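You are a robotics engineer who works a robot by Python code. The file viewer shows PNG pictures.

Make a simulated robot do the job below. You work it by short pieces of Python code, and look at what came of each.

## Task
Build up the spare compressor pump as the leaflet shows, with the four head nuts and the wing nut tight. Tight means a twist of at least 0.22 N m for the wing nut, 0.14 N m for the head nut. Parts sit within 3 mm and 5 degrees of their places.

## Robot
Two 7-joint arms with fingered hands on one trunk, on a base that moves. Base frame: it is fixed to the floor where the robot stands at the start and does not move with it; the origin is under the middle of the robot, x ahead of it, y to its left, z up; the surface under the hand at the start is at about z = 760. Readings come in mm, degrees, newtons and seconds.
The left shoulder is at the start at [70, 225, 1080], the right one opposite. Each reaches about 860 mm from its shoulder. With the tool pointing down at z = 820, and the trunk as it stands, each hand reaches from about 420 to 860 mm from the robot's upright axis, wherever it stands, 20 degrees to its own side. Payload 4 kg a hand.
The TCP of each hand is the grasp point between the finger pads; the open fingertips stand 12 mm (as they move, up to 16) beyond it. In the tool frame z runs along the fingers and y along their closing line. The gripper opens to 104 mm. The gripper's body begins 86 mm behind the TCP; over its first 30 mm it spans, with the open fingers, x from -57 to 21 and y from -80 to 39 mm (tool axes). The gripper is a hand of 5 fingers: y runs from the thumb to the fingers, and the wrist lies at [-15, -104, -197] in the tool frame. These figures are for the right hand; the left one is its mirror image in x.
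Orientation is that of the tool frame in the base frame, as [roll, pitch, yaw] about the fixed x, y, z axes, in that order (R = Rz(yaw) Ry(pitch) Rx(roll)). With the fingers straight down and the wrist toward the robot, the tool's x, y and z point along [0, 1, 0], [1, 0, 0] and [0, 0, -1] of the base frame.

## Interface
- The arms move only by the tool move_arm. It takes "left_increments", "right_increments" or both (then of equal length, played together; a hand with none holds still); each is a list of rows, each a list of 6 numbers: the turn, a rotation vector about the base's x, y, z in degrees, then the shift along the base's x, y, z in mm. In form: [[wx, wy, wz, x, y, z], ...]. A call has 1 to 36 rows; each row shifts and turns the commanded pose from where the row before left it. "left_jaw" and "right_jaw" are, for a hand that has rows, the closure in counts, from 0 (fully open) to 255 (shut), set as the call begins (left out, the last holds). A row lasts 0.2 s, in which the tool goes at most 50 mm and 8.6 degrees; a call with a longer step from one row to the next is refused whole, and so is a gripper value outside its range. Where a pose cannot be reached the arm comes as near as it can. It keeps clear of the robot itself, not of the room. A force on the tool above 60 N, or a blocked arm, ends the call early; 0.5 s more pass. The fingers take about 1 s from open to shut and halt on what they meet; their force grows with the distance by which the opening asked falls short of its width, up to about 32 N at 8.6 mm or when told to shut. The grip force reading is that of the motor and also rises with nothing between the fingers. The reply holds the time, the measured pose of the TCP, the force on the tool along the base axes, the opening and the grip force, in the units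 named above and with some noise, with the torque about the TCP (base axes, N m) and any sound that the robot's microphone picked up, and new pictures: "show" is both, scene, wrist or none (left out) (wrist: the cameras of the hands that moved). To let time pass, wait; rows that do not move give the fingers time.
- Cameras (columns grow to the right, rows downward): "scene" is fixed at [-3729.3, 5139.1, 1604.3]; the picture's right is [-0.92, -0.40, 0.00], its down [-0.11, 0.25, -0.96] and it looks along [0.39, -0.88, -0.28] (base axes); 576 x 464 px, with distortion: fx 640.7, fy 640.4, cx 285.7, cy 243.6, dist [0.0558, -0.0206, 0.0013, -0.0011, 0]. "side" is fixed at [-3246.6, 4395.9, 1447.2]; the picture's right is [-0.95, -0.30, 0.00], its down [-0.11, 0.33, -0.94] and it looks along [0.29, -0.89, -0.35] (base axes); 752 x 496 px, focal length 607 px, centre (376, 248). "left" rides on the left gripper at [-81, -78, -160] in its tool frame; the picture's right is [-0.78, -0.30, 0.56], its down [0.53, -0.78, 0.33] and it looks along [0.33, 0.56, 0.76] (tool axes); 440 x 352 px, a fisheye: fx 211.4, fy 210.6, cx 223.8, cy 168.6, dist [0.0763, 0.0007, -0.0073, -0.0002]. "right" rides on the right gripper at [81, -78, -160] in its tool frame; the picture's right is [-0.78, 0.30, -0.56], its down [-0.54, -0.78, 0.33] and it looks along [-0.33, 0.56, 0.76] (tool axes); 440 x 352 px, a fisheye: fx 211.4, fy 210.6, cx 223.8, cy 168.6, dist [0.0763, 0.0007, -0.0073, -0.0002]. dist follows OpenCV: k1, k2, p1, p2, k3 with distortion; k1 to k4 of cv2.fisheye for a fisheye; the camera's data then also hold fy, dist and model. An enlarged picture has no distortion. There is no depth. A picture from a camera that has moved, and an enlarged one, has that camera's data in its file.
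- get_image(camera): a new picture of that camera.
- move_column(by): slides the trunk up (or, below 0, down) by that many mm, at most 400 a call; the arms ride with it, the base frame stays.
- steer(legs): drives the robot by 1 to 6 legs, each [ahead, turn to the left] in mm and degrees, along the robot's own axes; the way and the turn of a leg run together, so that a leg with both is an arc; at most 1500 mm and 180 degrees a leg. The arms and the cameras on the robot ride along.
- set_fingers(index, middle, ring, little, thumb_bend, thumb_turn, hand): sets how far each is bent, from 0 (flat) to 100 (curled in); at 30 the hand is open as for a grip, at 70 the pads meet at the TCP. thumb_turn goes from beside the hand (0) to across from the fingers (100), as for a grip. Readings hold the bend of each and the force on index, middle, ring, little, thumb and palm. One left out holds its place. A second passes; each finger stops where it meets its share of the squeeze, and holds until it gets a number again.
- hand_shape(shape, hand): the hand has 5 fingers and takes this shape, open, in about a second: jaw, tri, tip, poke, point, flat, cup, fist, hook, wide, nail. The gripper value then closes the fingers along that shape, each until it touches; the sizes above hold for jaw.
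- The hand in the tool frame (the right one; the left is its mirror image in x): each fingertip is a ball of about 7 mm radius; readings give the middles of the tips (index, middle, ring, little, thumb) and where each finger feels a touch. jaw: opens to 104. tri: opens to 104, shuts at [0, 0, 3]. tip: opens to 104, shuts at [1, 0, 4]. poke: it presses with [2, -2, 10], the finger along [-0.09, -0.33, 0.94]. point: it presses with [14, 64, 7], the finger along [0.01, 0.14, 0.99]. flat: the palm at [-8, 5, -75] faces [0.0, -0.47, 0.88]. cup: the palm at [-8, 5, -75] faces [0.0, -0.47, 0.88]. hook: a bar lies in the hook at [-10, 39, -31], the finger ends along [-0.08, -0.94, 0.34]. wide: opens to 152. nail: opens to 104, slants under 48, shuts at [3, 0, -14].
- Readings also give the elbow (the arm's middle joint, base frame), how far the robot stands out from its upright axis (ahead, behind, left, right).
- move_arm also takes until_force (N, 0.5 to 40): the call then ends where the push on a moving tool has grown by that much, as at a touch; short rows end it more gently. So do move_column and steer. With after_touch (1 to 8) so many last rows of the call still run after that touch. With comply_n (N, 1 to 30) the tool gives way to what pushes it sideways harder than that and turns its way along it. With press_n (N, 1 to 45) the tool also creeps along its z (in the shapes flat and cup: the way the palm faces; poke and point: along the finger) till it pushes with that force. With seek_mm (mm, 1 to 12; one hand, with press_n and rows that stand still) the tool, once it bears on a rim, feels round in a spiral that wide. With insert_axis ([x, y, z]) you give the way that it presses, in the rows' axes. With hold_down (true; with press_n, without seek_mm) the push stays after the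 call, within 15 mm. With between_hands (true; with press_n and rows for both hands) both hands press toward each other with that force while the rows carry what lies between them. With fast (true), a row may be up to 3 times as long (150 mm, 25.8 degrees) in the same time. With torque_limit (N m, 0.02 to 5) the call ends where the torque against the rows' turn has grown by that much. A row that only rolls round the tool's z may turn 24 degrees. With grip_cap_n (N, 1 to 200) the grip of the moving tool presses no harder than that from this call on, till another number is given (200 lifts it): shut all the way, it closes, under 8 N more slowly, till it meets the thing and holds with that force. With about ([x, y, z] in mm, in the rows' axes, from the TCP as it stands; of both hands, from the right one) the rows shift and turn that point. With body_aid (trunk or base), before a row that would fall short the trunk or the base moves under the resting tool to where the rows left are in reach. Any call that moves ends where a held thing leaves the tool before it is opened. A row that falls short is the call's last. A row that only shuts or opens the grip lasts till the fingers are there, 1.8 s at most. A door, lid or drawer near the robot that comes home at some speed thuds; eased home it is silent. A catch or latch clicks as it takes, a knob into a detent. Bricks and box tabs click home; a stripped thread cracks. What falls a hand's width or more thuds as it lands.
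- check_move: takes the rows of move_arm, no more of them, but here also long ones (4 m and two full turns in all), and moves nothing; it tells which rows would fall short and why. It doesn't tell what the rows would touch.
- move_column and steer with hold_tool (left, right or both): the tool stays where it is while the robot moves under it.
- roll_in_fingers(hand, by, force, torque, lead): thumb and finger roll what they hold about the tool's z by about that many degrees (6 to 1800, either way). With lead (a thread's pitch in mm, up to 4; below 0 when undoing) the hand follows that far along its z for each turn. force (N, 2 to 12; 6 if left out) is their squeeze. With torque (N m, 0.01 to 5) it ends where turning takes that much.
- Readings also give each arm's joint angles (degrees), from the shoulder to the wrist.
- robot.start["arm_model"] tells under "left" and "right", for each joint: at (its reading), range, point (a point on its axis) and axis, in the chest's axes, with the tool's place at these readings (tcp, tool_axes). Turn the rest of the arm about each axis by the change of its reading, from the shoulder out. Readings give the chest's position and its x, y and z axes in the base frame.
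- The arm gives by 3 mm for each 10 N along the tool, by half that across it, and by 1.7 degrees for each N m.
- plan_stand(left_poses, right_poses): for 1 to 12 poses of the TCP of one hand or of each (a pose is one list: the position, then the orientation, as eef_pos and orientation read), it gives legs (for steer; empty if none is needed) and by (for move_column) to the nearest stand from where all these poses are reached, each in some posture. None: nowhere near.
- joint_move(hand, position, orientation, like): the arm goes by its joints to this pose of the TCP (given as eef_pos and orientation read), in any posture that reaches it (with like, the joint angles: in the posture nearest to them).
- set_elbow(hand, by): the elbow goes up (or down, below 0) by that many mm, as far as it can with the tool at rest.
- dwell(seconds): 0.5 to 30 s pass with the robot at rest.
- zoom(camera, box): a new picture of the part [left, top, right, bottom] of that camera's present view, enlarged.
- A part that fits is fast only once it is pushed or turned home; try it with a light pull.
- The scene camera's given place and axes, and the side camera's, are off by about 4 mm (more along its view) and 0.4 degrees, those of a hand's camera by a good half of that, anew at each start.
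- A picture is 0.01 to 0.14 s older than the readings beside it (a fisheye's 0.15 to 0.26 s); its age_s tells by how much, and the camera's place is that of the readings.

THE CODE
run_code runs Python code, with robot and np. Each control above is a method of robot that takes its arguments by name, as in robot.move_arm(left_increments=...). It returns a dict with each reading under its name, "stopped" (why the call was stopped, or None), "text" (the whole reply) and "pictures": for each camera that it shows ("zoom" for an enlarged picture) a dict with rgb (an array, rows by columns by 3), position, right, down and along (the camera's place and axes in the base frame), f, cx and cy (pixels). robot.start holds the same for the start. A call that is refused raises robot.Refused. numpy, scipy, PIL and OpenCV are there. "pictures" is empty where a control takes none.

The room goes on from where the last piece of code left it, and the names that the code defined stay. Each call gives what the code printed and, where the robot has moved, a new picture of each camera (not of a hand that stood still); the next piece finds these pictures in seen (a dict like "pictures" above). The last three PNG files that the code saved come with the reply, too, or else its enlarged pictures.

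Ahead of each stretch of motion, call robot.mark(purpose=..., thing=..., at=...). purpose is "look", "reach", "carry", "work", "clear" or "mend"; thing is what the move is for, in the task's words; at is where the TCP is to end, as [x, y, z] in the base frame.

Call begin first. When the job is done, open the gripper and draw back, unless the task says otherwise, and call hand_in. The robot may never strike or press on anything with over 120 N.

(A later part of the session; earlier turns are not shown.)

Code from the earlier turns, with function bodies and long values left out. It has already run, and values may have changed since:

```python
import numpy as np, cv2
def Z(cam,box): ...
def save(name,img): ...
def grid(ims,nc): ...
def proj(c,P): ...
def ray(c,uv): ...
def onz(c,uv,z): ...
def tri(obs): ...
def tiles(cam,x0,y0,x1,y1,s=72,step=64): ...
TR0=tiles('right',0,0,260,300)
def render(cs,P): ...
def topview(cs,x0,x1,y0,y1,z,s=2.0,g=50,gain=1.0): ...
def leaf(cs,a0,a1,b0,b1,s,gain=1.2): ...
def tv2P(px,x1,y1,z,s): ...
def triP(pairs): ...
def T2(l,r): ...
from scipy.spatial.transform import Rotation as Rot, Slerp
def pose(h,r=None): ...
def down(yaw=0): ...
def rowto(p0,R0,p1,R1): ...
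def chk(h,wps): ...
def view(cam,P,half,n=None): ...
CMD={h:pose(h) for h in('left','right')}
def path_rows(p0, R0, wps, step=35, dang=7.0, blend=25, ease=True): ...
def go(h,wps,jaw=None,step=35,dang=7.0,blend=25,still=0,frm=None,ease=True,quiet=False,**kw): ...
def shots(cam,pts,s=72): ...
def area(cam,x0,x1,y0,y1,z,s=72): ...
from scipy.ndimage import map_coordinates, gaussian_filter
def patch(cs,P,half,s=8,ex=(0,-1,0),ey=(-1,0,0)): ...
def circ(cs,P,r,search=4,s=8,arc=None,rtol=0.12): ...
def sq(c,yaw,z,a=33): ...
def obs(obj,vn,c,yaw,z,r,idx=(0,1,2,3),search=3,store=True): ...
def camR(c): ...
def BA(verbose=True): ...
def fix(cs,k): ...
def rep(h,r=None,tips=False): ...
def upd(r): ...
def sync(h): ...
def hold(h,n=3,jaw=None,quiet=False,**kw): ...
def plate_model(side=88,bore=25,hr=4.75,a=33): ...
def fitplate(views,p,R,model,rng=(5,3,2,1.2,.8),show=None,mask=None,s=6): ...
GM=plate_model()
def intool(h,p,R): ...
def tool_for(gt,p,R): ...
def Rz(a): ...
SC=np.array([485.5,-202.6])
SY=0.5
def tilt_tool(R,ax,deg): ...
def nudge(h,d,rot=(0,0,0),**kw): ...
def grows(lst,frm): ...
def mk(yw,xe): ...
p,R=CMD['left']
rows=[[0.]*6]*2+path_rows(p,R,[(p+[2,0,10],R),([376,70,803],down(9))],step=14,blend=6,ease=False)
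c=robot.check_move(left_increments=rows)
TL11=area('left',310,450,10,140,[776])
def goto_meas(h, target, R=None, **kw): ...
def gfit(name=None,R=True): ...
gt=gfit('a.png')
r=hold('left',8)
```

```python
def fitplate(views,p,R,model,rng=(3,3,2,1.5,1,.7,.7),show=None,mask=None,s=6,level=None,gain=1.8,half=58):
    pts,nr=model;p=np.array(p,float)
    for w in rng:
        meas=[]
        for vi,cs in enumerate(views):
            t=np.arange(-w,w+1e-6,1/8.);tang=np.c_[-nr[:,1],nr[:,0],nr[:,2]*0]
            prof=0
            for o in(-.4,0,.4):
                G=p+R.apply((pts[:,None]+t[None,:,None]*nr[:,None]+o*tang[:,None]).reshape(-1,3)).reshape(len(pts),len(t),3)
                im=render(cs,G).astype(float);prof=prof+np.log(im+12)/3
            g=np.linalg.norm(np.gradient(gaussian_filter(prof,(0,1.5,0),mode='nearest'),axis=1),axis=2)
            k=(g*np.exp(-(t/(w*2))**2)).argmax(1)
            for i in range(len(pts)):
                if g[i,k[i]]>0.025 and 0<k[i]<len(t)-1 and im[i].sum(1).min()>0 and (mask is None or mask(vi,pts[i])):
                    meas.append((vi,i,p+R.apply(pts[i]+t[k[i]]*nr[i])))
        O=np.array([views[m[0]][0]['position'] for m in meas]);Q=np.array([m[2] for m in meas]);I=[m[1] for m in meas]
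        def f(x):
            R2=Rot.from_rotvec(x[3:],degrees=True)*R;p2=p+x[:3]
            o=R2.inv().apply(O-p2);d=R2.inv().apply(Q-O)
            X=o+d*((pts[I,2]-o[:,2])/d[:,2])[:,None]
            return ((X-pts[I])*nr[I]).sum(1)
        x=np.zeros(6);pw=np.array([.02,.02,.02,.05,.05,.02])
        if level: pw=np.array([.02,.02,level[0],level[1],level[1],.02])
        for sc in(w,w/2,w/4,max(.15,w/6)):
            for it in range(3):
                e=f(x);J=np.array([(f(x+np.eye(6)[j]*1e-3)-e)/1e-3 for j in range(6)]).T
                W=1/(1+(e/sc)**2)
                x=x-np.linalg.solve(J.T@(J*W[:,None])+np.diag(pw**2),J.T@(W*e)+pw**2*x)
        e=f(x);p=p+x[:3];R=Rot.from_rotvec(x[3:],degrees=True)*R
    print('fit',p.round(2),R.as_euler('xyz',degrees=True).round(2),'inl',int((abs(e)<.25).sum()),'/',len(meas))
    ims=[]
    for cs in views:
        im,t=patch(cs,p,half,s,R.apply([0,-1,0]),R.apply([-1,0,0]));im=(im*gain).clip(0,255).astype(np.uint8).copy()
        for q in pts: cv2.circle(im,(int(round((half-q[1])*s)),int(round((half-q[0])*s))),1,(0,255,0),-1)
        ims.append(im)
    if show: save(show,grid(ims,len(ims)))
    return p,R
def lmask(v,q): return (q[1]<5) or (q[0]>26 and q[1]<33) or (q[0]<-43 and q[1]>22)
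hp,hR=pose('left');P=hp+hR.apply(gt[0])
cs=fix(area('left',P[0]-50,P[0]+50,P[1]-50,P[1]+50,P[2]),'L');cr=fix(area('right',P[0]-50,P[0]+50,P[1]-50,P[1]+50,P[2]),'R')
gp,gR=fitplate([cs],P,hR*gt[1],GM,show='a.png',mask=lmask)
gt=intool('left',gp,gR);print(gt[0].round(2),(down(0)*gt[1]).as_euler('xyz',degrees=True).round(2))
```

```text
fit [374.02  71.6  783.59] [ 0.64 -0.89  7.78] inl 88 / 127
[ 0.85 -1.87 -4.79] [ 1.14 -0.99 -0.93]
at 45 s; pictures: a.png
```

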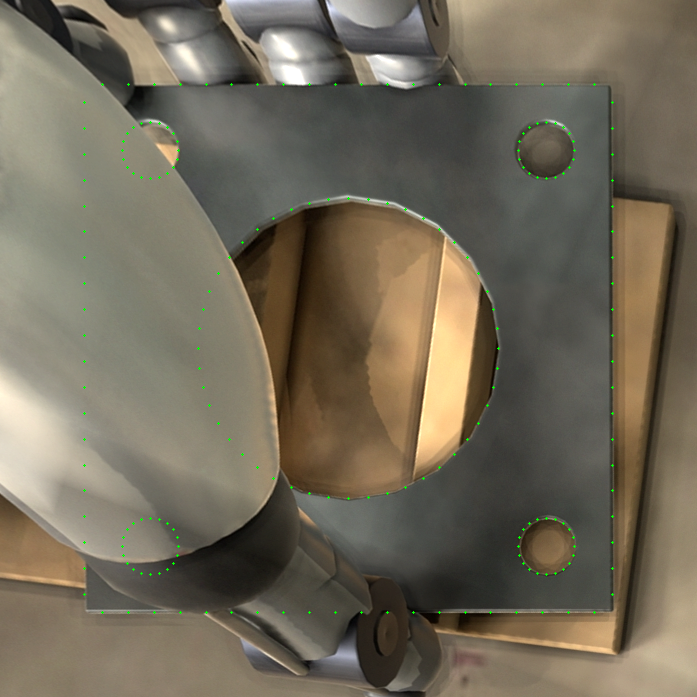

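```python
tp,tR=tool_for(gt,[*SC,989],Rz(SY))
p,R=CMD['left']
wps=[([385,55,860],R),([430,-70,1005],tR),(tp+[0,0,20],tR),(tp,tR)]
rows=path_rows(p,R,wps,step=28);print(len(rows),tp)
c=robot.check_move(left_increments=rows);print(c['text'].split('\n')[0])
if 'every row' in c['text']:
    r=go('left',wps,step=28,still=3,quiet=True);rep('left',r,tips=True)
    hp,hR=pose('left');P=hp+hR.apply(gt[0])
    cs=fix(area('left',P[0]-50,P[0]+50,P[1]-50,P[1]+50,[P[2],P[2]-12]),'L');cr=fix(area('right',P[0]-50,P[0]+50,P[1]-50,P[1]+50,[P[2],P[2]-12]),'R')
    gp,gR=fitplate([cs],P,hR*gt[1],GM,mask=lmask)
    g=intool('left',gp,gR);print(g[0].round(2),(down(0)*g[1]).as_euler('xyz',degrees=True).round(2))
    gp2,gR2=fitplate([cs,cr],gp,gR,GM,show='a.png',mask=lmask)
```

```text
18 [ 487.31062593 -203.50215923  984.19460749]
every row is in reach
t 48.8 left pos [488.1, -203.1, 986.0] ori [-178.7, 1.3, 91.5] F [-0.7, -0.4, -1.2] T [0.03, 0.01, 0.0] w 80.3 gf 4.4 ff [1.6, 1.1, 0.3, 0.0, 3.1, 0.0] stopped None
  tips [[-6.6, 47.1, 4.1], [10.8, 44.2, 4.3], [27.8, 47.4, -0.3], [41.2, 41.3, -12.6], [-0.4, -52.3, 3.1]] bend [40.0, 42.0, 39.0, 45.0, 37.0, 98.0] q [108.0, -14.1, -89.8, 76.3, 72.2, -90.1, 92.3] elb [372.0, 125.7, 1179.0]
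   left_mean force : [-0.07, -0.18, -0.54]
   left_touch : [[-7.2, 41.7, -3.9], [11.4, 41.8, -3.9], [27.9, 43.5, -3.8], None, [-0.1, -46.2, -2.1]]
   left joints allow a turn about the tool's z of : [130.0, -10.0]
fit [ 485.35 -200.17  988.96] [-0.65 -0.26  0.96] inl 108 / 126
[ 2.93 -2.74 -2.97] [ 0.67 -1.54 -0.54]
fit [ 485.35 -200.15  988.95] [-0.66 -0.24  1.  ] inl 136 / 188
at 49 s; pictures: scene, left, side, a.png
```

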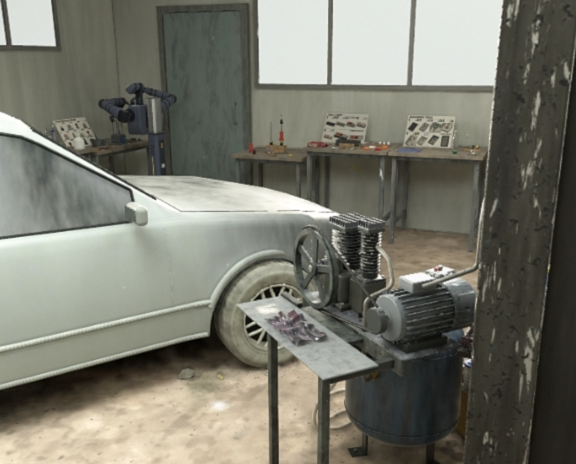

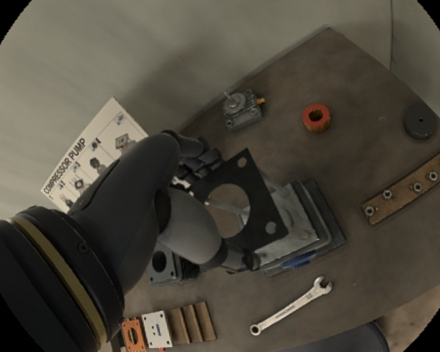

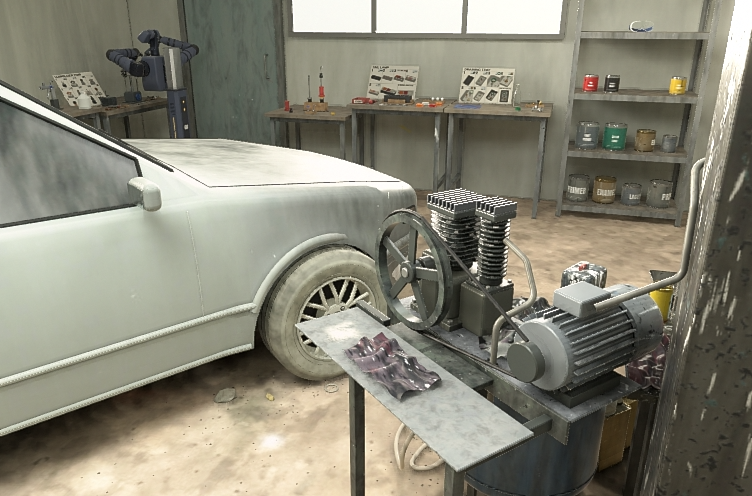

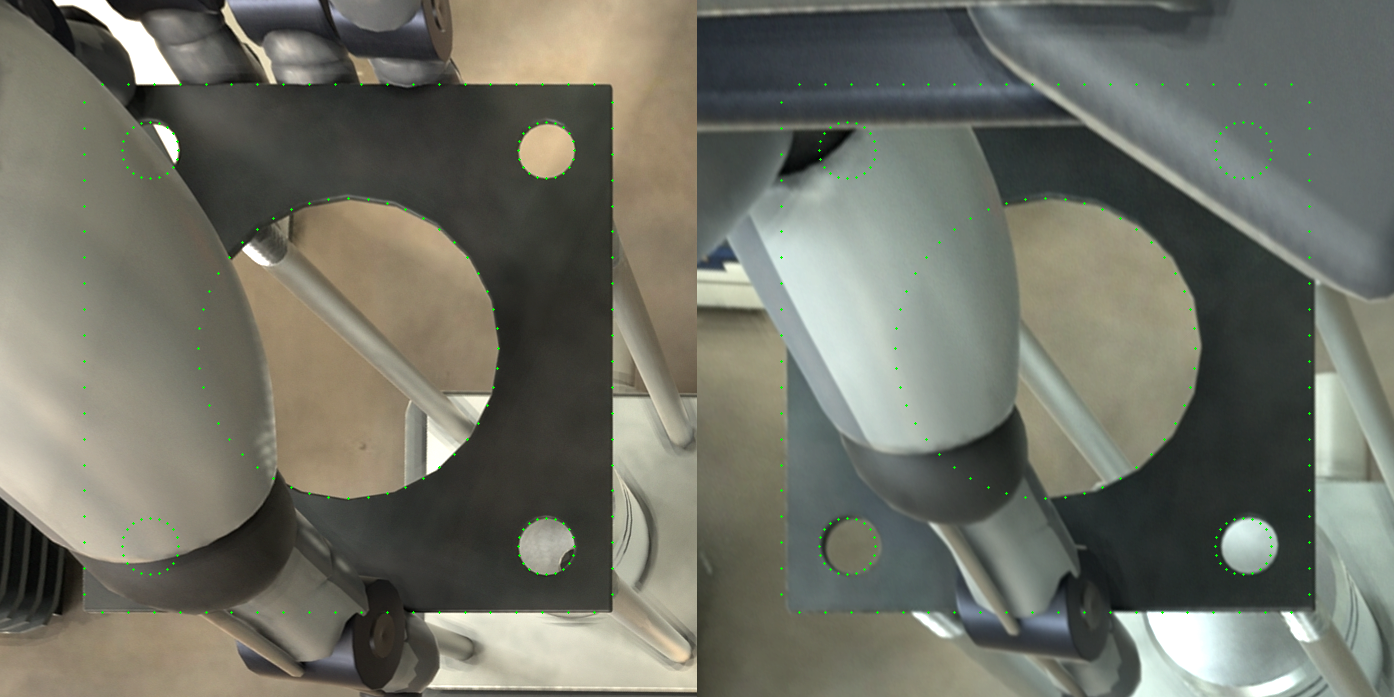

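```python
def overlay(cs,z,x0,x1,y0,y1,circles,s=8,gain=1.8):
    im=topview(cs,x0,x1,y0,y1,z,s=s,g=0,gain=gain);o=cs[0]['position']
    for P,r,col in circles:
        for a in np.linspace(0,2*np.pi,16,endpoint=False):
            q=np.array(P,float)+r*np.array([np.cos(a),np.sin(a),0]);q=o+(q-o)*(z-o[2])/(q[2]-o[2])
            cv2.circle(im,(int(round((y1-q[1])*s)),int(round((x1-q[0])*s))),1,col,-1)
    return im
def studcirc(): return [(P,3,(0,255,0)) for P in sq(SC,SY,977.7)]+[(P,4,(255,0,0)) for zz in(940,857.5) for P in sq(SC,SY,zz)]
save('b.png',grid([overlay(cs,978,415,540,-265,-150,studcirc(),s=6),overlay(cr,978,415,540,-265,-150,studcirc(),s=6)],2))
r=nudge('left',[0.2,-1.9,-7.5],rot=(0.5,0.2,-0.45),still=4,quiet=True);rep('left',r,tips=True)
hp,hR=pose('left');gt=g;P=hp+hR.apply(gt[0])
cs=fix(area('left',P[0]-50,P[0]+50,P[1]-50,P[1]+50,[P[2],P[2]-12]),'L');cr=fix(area('right',P[0]-50,P[0]+50,P[1]-50,P[1]+50,[P[2],P[2]-12]),'R')
gp,gR=fitplate([cs],P,hR*gt[1],GM,mask=lmask)
save('a.png',grid([overlay(cs,978,425,535,-255,-150,studcirc(),s=7),overlay(cr,978,425,535,-255,-150,studcirc(),s=7)],2))
```

```text
t 49.9 left pos [487.7, -205.2, 976.9] ori [-178.6, 0.9, 91.1] F [-0.6, -0.1, -0.9] T [-0.02, -0.01, 0.0] w 80.3 gf 4.2 ff [1.7, 1.1, 0.3, 0.1, 3.2, 0.0] stopped None
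  tips [[-6.6, 47.1, 4.1], [10.8, 44.2, 4.3], [27.8, 47.4, -0.3], [41.2, 41.3, -12.6], [-0.4, -52.3, 3.1]] bend [40.0, 42.0, 39.0, 45.0, 37.0, 98.0] q [108.2, -14.7, -91.2, 75.7, 72.9, -88.9, 92.1] elb [370.5, 121.8, 1177.0]
   left_mean force : [0.35, -0.08, -0.48]
   left_touch : [[-6.6, 42.3, -4.2], [11.2, 41.8, -3.1], [28.0, 43.8, -4.3], None, [0.1, -46.2, -1.8]]
   left joints allow a turn about the tool's z of : [130.0, -10.0]
fit [ 486.07 -203.44  981.66] [-0.14 -0.13  0.42] inl 107 / 126
at 50 s; pictures: scene, left, side, b.png, a.png
```

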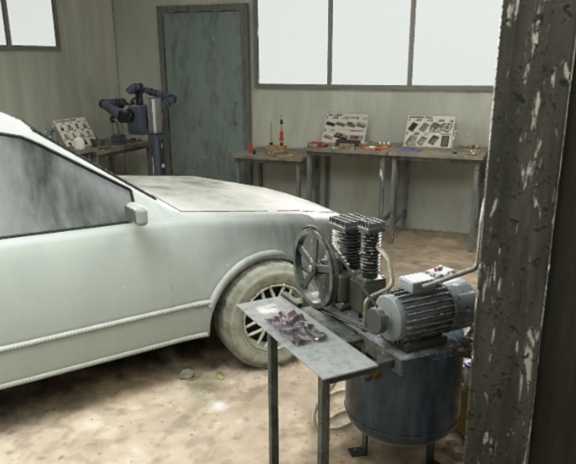

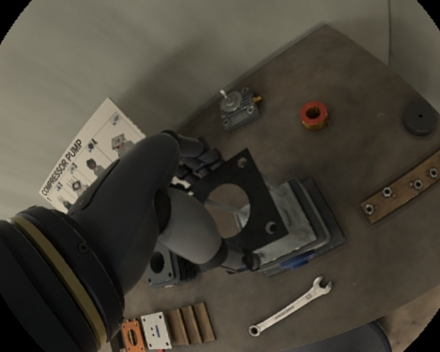

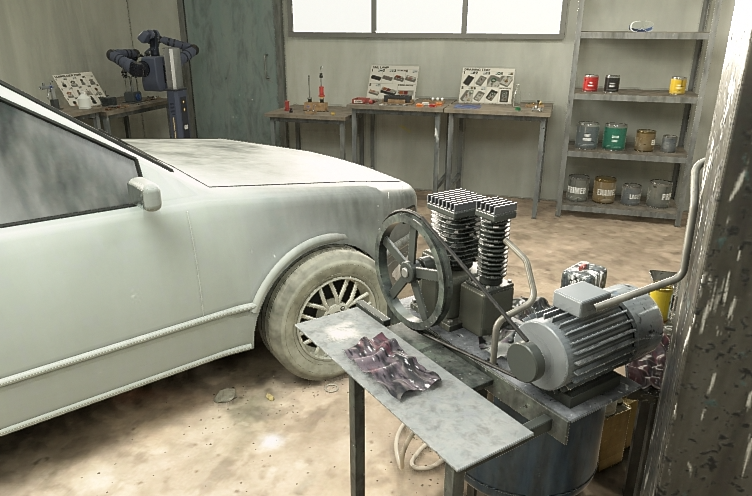

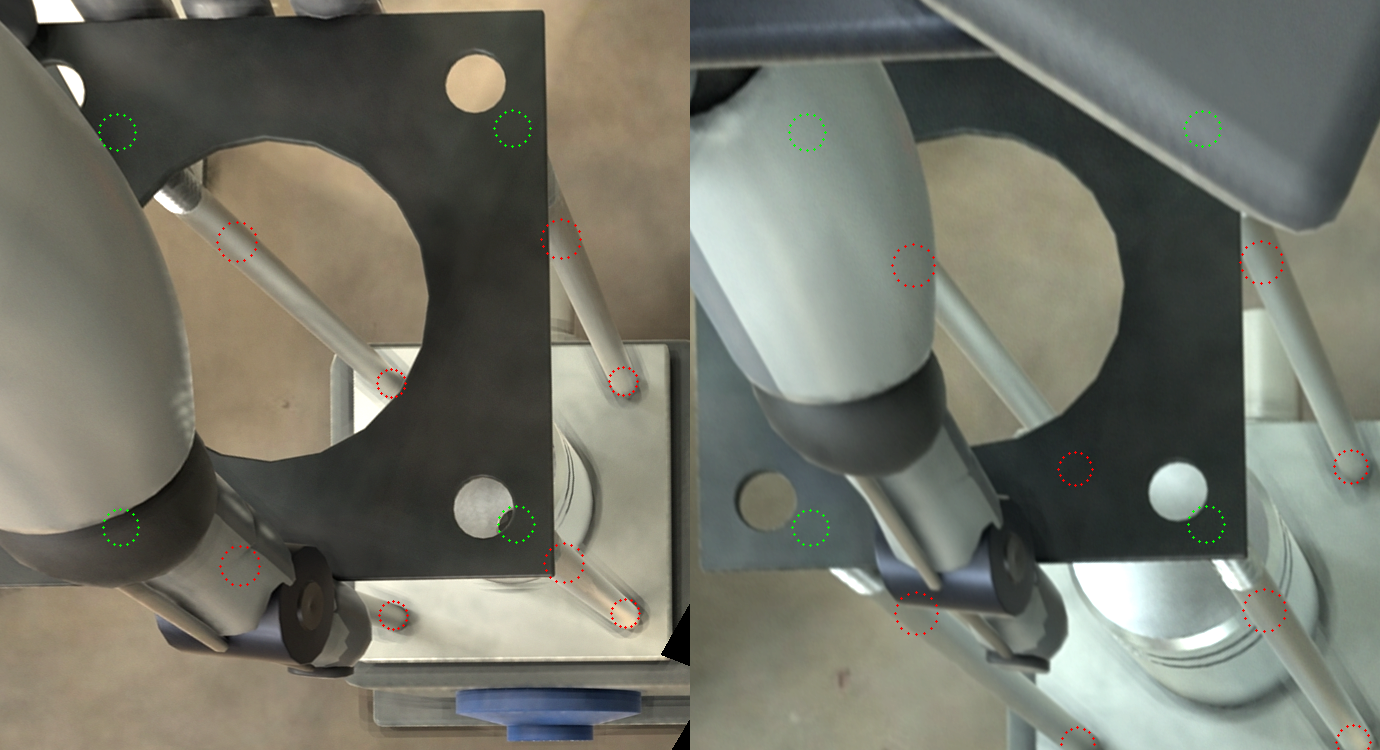

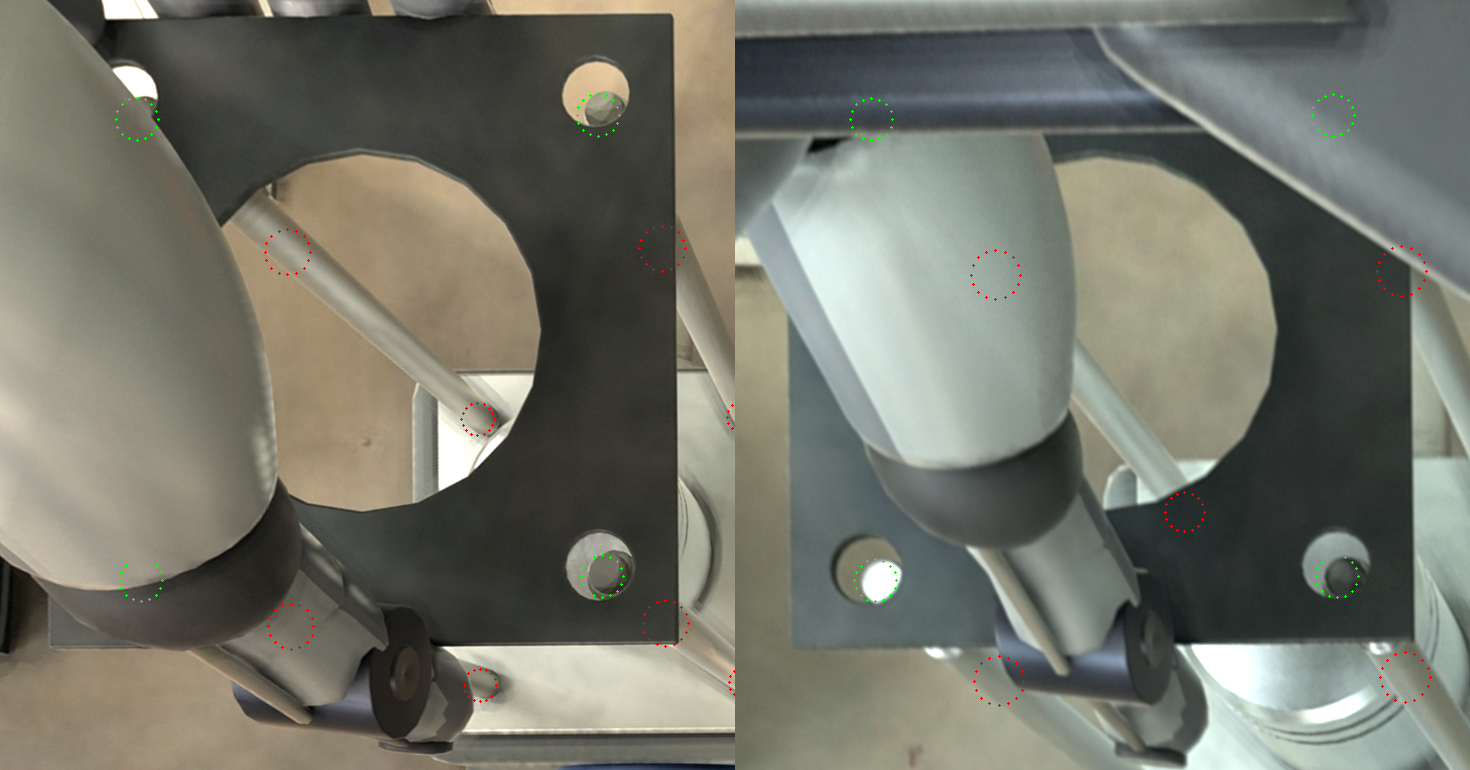

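```python
r=nudge('left',[-0.4,-0.1,-12],step=4,until_force=4,quiet=True);rep('left',r,tips=True)
if not r['stopped']:
    r=nudge('left',[0,0,-45],step=5,ease=False,until_force=3,still=2,quiet=True);rep('left',r,tips=True)
hp,hR=pose('left');P=hp+hR.apply(gt[0])
cs=fix(area('left',P[0]-50,P[0]+50,P[1]-50,P[1]+50,[P[2],978]),'L')
save('a.png',topview(cs,420,570,-260,-120,P[2],s=5,gain=1.8,g=0));save('c.png',Z('side',[110,62,160,100])['rgb'])
```

```text
t 51.5 left pos [487.6, -204.5, 965.1] ori [-178.6, 0.9, 91.1] F [-0.6, -0.3, -0.1] T [0.02, 0.0, -0.02] w 80.3 gf 4.6 ff [1.7, 1.1, 0.3, 0.1, 3.2, 0.1] stopped None
  tips [[-6.6, 47.1, 4.1], [10.8, 44.2, 4.3], [27.8, 47.4, -0.3], [41.2, 41.3, -12.6], [-0.4, -52.3, 3.1]] bend [40.0, 42.0, 39.0, 45.0, 37.0, 98.0] q [107.0, -14.7, -92.0, 76.4, 72.0, -88.4, 93.0] elb [372.1, 123.8, 1170.0]
   left_touch : [[-6.7, 41.0, -4.0], [11.3, 41.9, -4.5], [28.1, 43.1, -3.7], None, [-0.2, -45.7, -1.9]]
   left joints allow a turn about the tool's z of : [130.0, -10.0]
t 54.2 left pos [487.1, -202.1, 920.7] ori [-178.6, 1.0, 91.1] F [2.1, 1.5, -0.5] T [-0.1, 0.03, 0.03] w 82.7 gf 4.1 ff [1.9, 0.9, 0.4, 3.8, 3.0, 0.1] stopped stopped in row 11 (left hand): the force on the tool changed by as much as was asked; the commanded pose now lies on the row's line, as far along as the tool got
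  tips [[-5.3, 45.9, 3.9], [10.4, 42.9, 3.7], [27.8, 47.4, -0.3], [41.8, 39.9, -11.9], [-0.4, -52.3, 3.1]] bend [40.0, 42.0, 40.0, 46.0, 36.0, 98.0] q [100.4, -14.5, -93.1, 78.3, 65.6, -88.2, 95.3] elb [378.9, 125.3, 1134.3]
   left_mean force : [0.8, 3.31, 0.77]
   left_touch : [[-5.9, 42.5, -4.3], [11.1, 42.0, -4.9], [27.8, 42.6, -3.7], [38.4, 32.4, -29.6], [0.1, -46.0, -1.7]]
   left joints allow a turn about the tool's z of : [130.0, -10.0]
   stopped in row 11 (left hand) : the force on the tool changed by as much as was asked; the commanded pose now lies on the row's line, as far along as the tool got
at 54 s; pictures: scene, left, side, a.png, c.png
```

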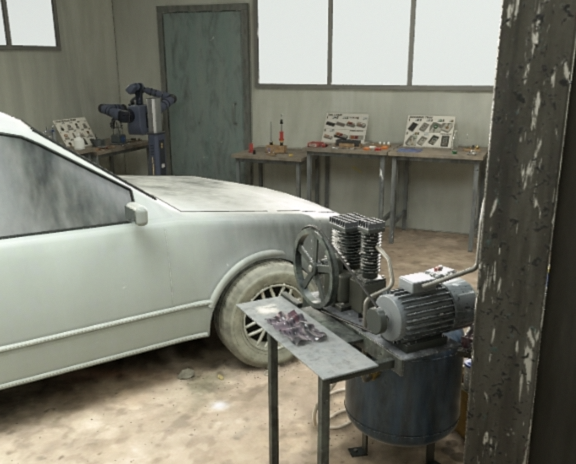

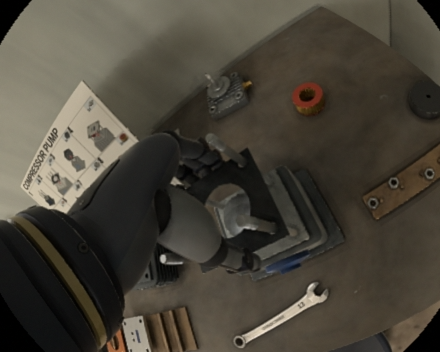

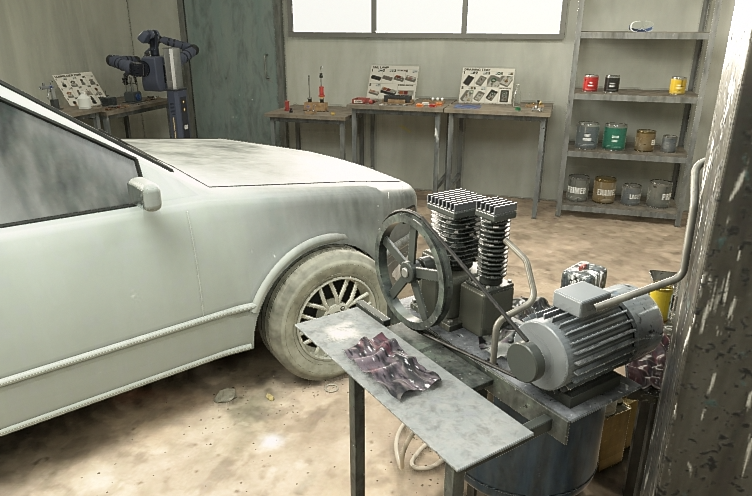

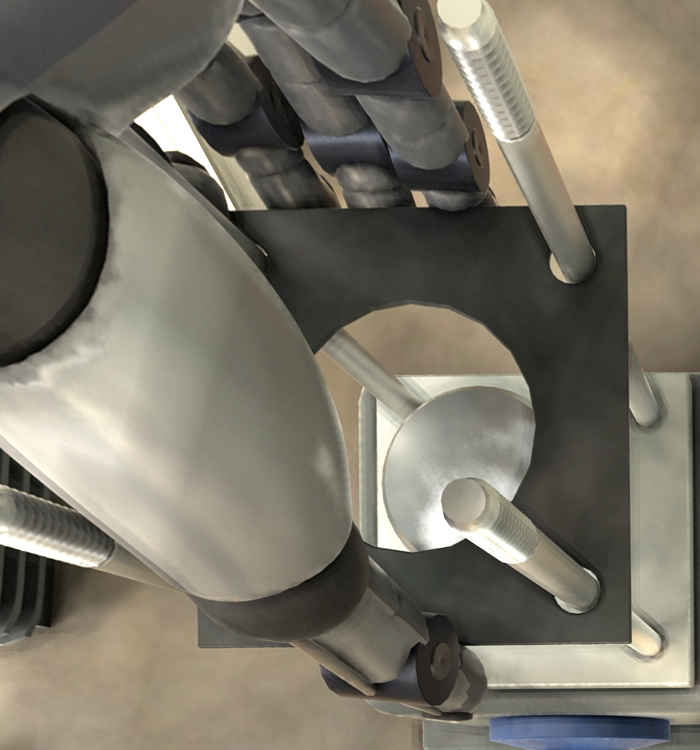

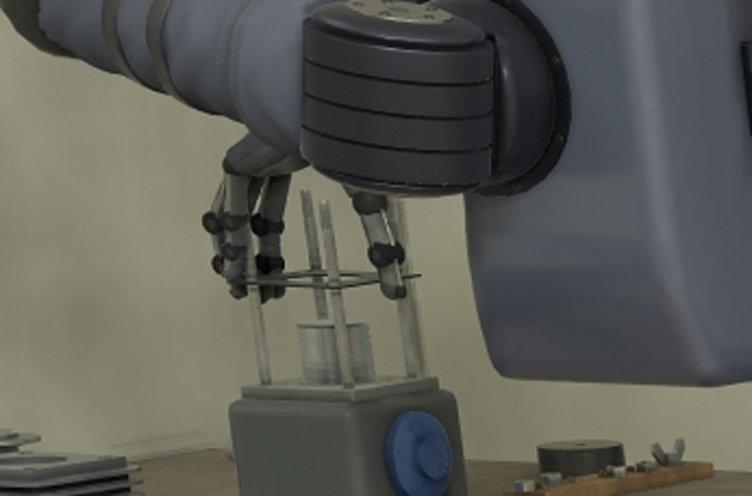

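```python
robot.mark(purpose='clear',thing='black base gasket',at=[486,-203,1005])
r=hold('left',3,jaw=0)
sync('left');p,R=CMD['left']
bc=np.array([518.3,66.1]);by=-3.3
r=go('left',[(p+[0,0.5,88],R),([495,-120,1012],down(0))],step=30,blend=15,still=2,quiet=True);rep('left',r,tips=True)
cs=fix(area('left',435,535,-250,-150,[858,900]),'L');cr=fix(area('right',435,535,-250,-150,[858,900]),'R')
save('a.png',grid([topview(cs,420,560,-270,-130,858,s=5,gain=1.8,g=20),topview(cr,420,560,-270,-130,858,s=5,gain=1.8,g=20)],2));save('c.png',Z('side',[110,72,160,105])['rgb'])
```

```text
t 59.7 left pos [487.5, -204.2, 919.3] ori [-178.6, 0.9, 91.1] F [1.1, 0.3, -0.1] T [0.0, -0.01, 0.01] w 98.0 gf 0.0 ff [0.1, 0.1, 0.1, 0.1, 0.0, 0.0] stopped None
  tips [[-6.6, 54.0, 3.8], [11.2, 58.7, 3.7], [27.9, 59.1, 0.2], [42.7, 56.7, -19.3], [0.2, -60.0, 2.1]] bend [32.0, 30.0, 30.0, 30.0, 34.0, 97.0] q [100.4, -14.6, -93.2, 78.2, 65.6, -88.3, 95.2] elb [380.1, 122.5, 1136.3]
   left_mean force : [0.14, 0.33, -0.05]
   left joints allow a turn about the tool's z of : [130.0, -10.0]
t 62.1 left pos [494.3, -120.3, 1012.6] ori [179.9, 0.0, 90.2] F [-0.4, -0.4, -1.2] T [0.02, -0.01, 0.03] w 98.0 gf 0.2 ff [0.1, 0.0, 0.0, 0.0, 0.1, 0.0] stopped None
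  tips [[-6.6, 54.0, 3.8], [11.2, 58.7, 3.7], [27.9, 59.1, 0.2], [42.7, 56.7, -19.3], [0.2, -60.0, 2.1]] bend [32.0, 30.0, 30.0, 30.0, 34.0, 97.0] q [110.8, 0.2, -88.7, 91.2, 73.7, -91.6, 90.7] elb [379.8, 207.4, 1196.6]
   left_mean force : [-0.13, -0.12, 0.36]
   left joints allow a turn about the tool's z of : [160.0, -50.0]
at 68 s; pictures: scene, left, side, a.png, c.png
```

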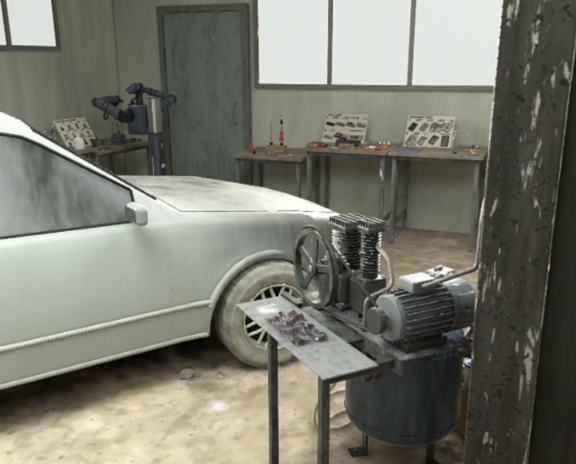

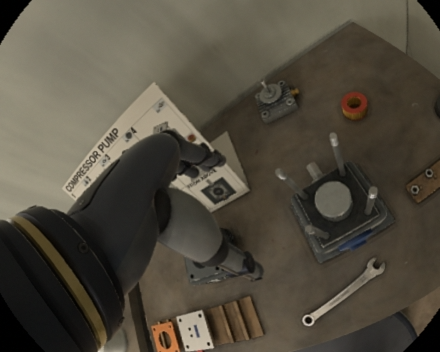

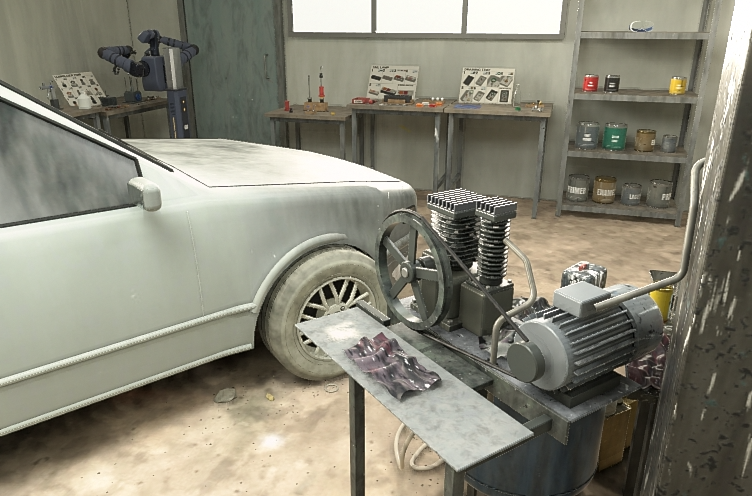

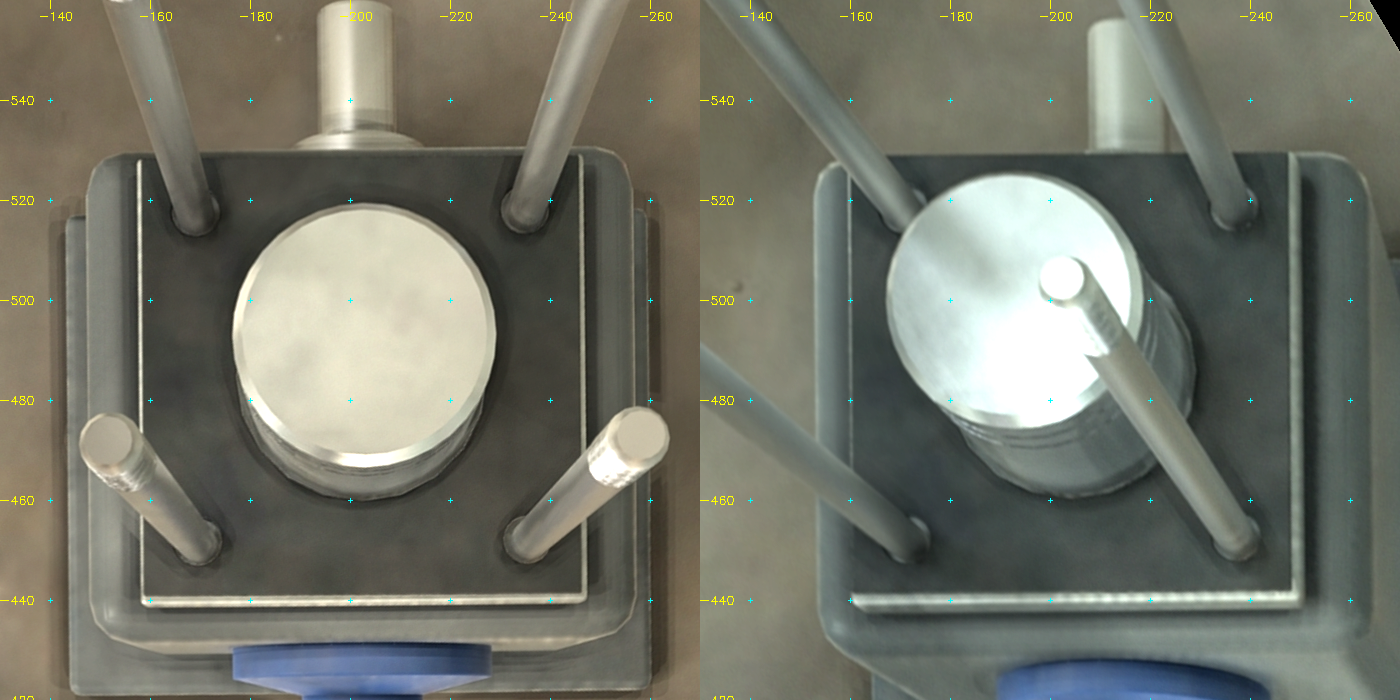

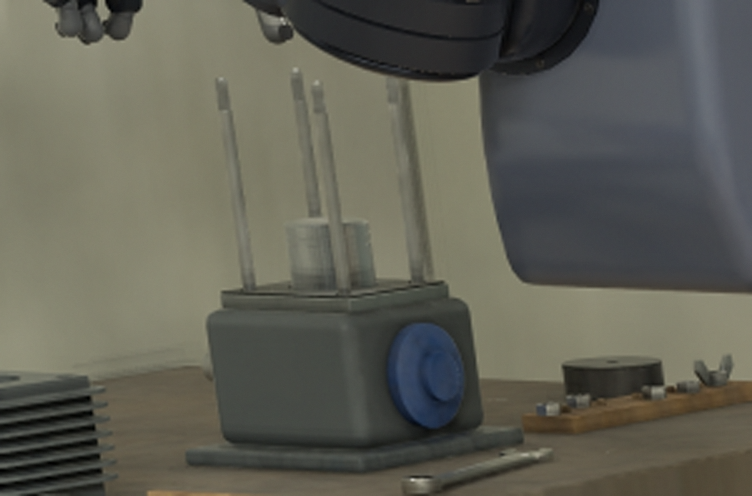

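```python
robot.mark(purpose='reach',thing='cylinder barrel',at=[518.3,64.6,820])
r=upd(robot.hand_shape(shape='wide',hand='left'));rep('left',r,tips=True)
r=go('left',[([510,30,960],down(-2)),([518.3,64.6,862],down(-3.3))],jaw=52,still=3,quiet=True);rep('left',r,tips=True)
cs=fix(area('left',460,580,10,125,[832,790]),'L')
BM=plate_model(side=84,bore=24,hr=4.7)
gp,gR=fitplate([cs],[518.3,66.1,831.6],Rz(-3.33),BM,show='a.png',mask=lambda v,q:q[1]<5 or (q[0]>20 and q[1]<40),level=(.3,2))
Rb=Rz(-3.33)
im,t=patch(cs,np.array([518.3,66.1,800])+Rb.apply([0,-50,0]),55,6,Rb.apply([1,0,0]),[0,0,-1]);im2,t=patch(fix(TR0,'R'),np.array([518.3,66.1,800])+Rb.apply([0,-50,0]),55,6,Rb.apply([1,0,0]),[0,0,-1])
im=(np.hstack([im,im2])*2.).clip(0,255).astype(np.uint8).copy()
for zz in range(750,850,10): cv2.putText(im,'-%d'%zz,(0,int((855-zz)*6)+4),0,.4,(255,255,0),1);cv2.putText(im,'-%d'%zz,(900,int((855-zz)*6)+4),0,.4,(255,255,0),1)
save('b.png',im)
```

```text
t 70.0 left pos [494.5, -120.3, 1012.7] ori [179.9, 0.0, 90.2] F [0.6, 0.3, -0.3] T [0.0, -0.02, 0.01] w 149.9 gf 0.0 ff [0.1, 0.0, 0.1, 0.1, 0.1, 0.1] stopped None
  tips [[-5.9, 82.9, -13.9], [10.5, 82.4, -11.7], [27.7, 82.3, -15.0], [44.3, 74.3, -32.2], [-0.6, -83.2, -13.6]] bend [14.0, 17.0, 14.0, 7.0, 0.0, 100.0] q [110.8, 0.2, -88.8, 91.2, 73.7, -91.6, 90.7] elb [379.8, 207.4, 1196.6]
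t 72.9 left pos [517.9, 65.8, 863.6] ori [-180.0, 0.2, 86.6] F [-0.1, 0.1, 0.4] T [0.01, 0.02, 0.0] w 119.1 gf 0.1 ff [0.0, 0.0, 0.0, 0.0, 0.0, 0.0] stopped None
  tips [[-5.3, 67.5, -2.7], [11.1, 68.3, -1.0], [28.0, 68.1, -4.9], [42.9, 64.7, -24.7], [0.0, -68.9, -3.1]] bend [26.0, 25.0, 24.0, 20.0, 3.0, 98.0] q [96.8, 32.8, -100.9, 116.4, 54.6, -76.5, 87.1] elb [354.5, 387.4, 1109.7]
   left_mean force : [0.27, -0.04, -0.41]
   left joints allow a turn about the tool's z of : [230.0, -110.0]
fit [517.76  66.54 832.84] [-0.63  0.49 -3.85] inl 95 / 139
at 73 s; pictures: scene, left, side, a.png, b.png
```

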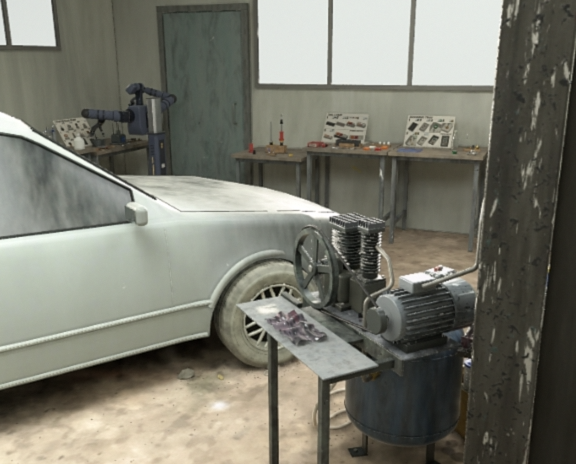

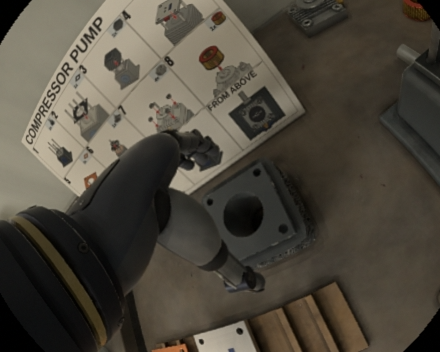

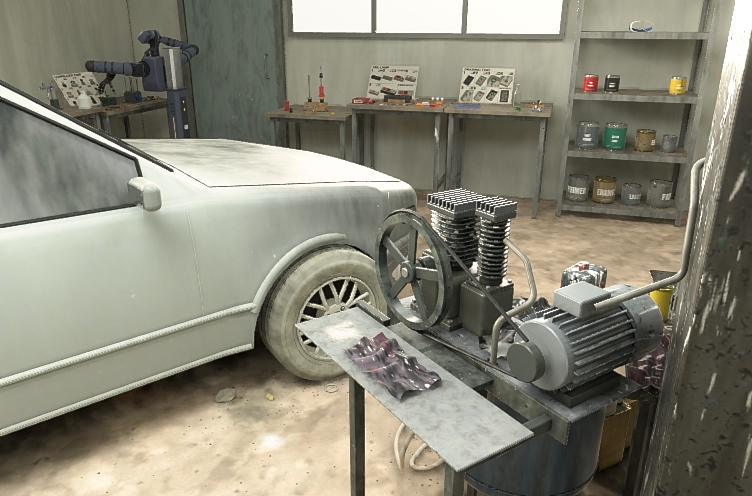

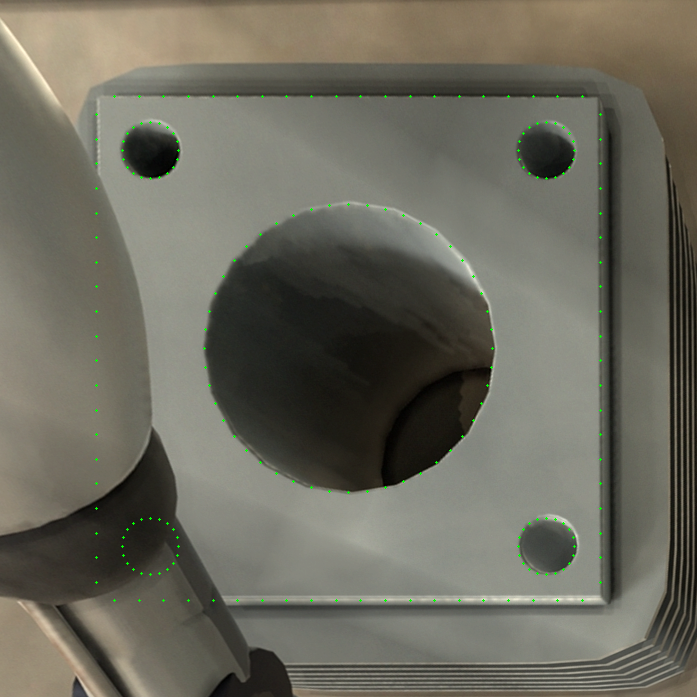

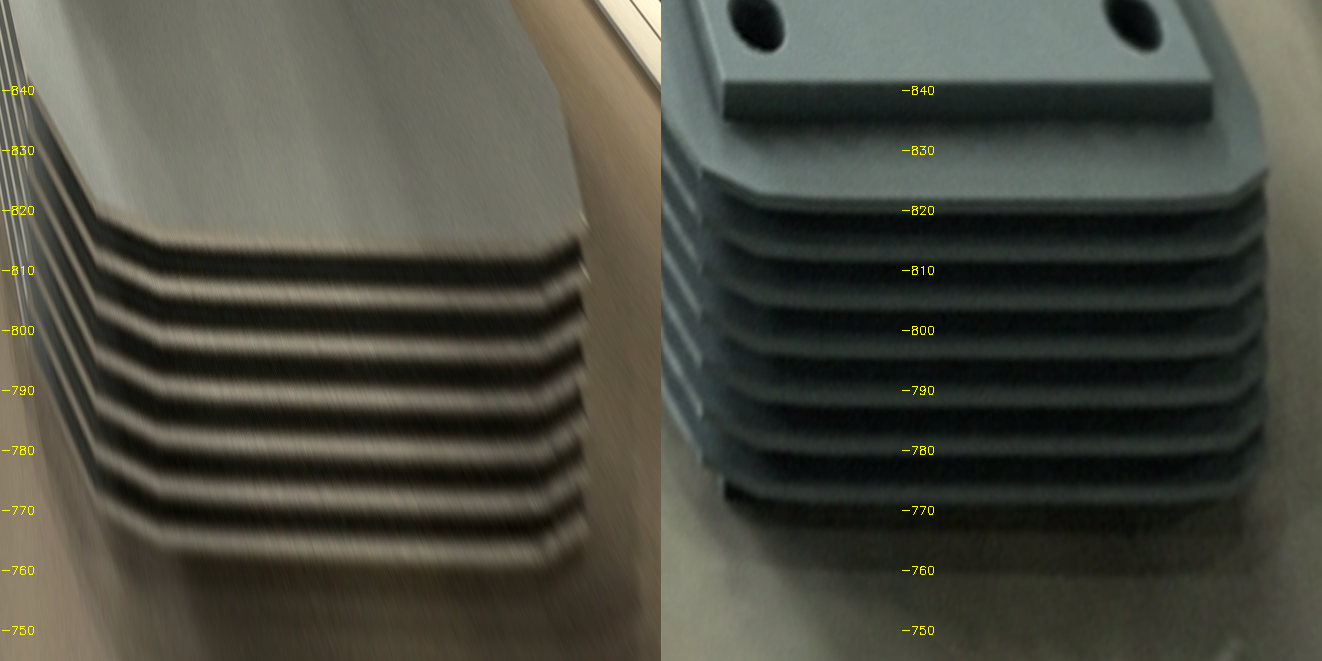

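```python
CMD['left']=(np.array([518.1,65.2,862.8]),down(-3.35))
r=go('left',[([518,64.6,813.5],down(-3.6))],step=16,still=1,quiet=True);rep('left',r)
r=hold('left',4,jaw=255,grip_cap_n=30)
bmask=lambda v,q:q[1]<5 or (q[0]>20 and q[1]<33)
def hfit(model,mask,name=None,**kw):
    hp,hR=pose('left');P=hp+hR.apply(gt[0])
    cs=fix(area('left',P[0]-50,P[0]+50,P[1]-50,P[1]+50,P[2]),'L')
    gp,gR=fitplate([cs],P,hR*gt[1],model,show=name,mask=mask,**kw)
    g=intool('left',gp,gR);print('  in tool',g[0].round(2),(down(0)*g[1]).as_euler('xyz',degrees=True).round(2));return g,gp,gR
gt=intool('left',np.array([518,66.3,832]),Rz(-3.6))
gt,gp,gR=hfit(BM,bmask,'a.png')
robot.mark(purpose='carry',thing='cylinder barrel',at=[485.5,-204,912])
r=nudge('left',[0,0,12],step=6,ease=False,still=4,quiet=True);rep('left',r,tips=True)
g1,gp,gR=hfit(BM,bmask,'b.png')
```

```text
t 74.4 left pos [516.9, 64.5, 814.6] ori [-179.8, 0.1, 86.6] F [-1.4, 0.3, 0.6] T [0.0, -0.01, -0.01] w 119.1 gf 0.0 ff [0.0, 0.0, 0.1, 0.0, 0.1, 0.0] stopped None
   left joints allow a turn about the tool's z of : [230.0, -100.0]
t 76.3 left pos [516.6, 64.6, 815.3] ori [179.7, 0.4, 86.4] F [-1.4, 0.7, 4.9] T [-0.2, -0.37, -0.11] w 97.6 gf 29.8 ff [23.9, 9.8, 4.8, 0.0, 37.2, 0.0] stopped None
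  tips [[-6.2, 61.1, 2.4], [11.2, 56.6, 4.2], [27.8, 57.2, 0.2], [43.1, 50.8, -16.1], [0.0, -57.5, 1.7]] bend [28.0, 32.0, 32.0, 37.0, 30.0, 97.0] q [92.4, 32.3, -104.5, 115.6, 47.7, -73.5, 90.1] elb [359.6, 385.6, 1081.2]
   left_mean force : [-0.32, 0.37, 1.66]
   left_touch : [[-6.3, 52.4, -9.7], [11.1, 52.0, 4.1], [28.2, 51.5, 0.7], None, [-0.8, -51.0, -10.3]]
   left joints allow a turn about the tool's z of : [230.0, -100.0]
fit [512.05  64.17 842.47] [ 1.4   4.36 -1.75] inl 68 / 106
  in tool [ -0.9   -4.37 -27.19] [1.81 4.65 1.88]
t 77.5 left pos [517.5, 64.6, 823.0] ori [-179.8, 0.2, 86.5] F [3.1, -0.6, -4.7] T [-0.07, -0.02, -0.12] w 101.9 gf 30.0 ff [17.6, 9.5, 4.7, 0.1, 28.0, 0.0] stopped None
  tips [[-5.5, 58.8, 3.1], [11.1, 55.9, 3.0], [27.5, 55.5, 0.0], [43.1, 50.8, -16.1], [0.7, -56.6, 1.5]] bend [30.0, 32.0, 33.0, 37.0, 30.0, 97.0] q [93.2, 32.3, -103.6, 115.6, 49.5, -74.2, 89.2] elb [359.3, 388.9, 1087.0]
   left_mean force : [3.25, -0.62, -4.61]
   left_touch : [[-5.6, 51.4, -2.6], [10.9, 51.5, 3.6], [28.3, 51.9, -0.1], None, [-0.2, -51.1, -1.5]]
   left joints allow a turn about the tool's z of : [230.0, -100.0]
fit [510.9   59.87 853.04] [ 1.33  2.18 -1.79] inl 43 / 77
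  in tool [ -5.23  -6.41 -30.  ] [1.52 1.98 1.72]
at 78 s; pictures: scene, left, side, a.png, b.png
```

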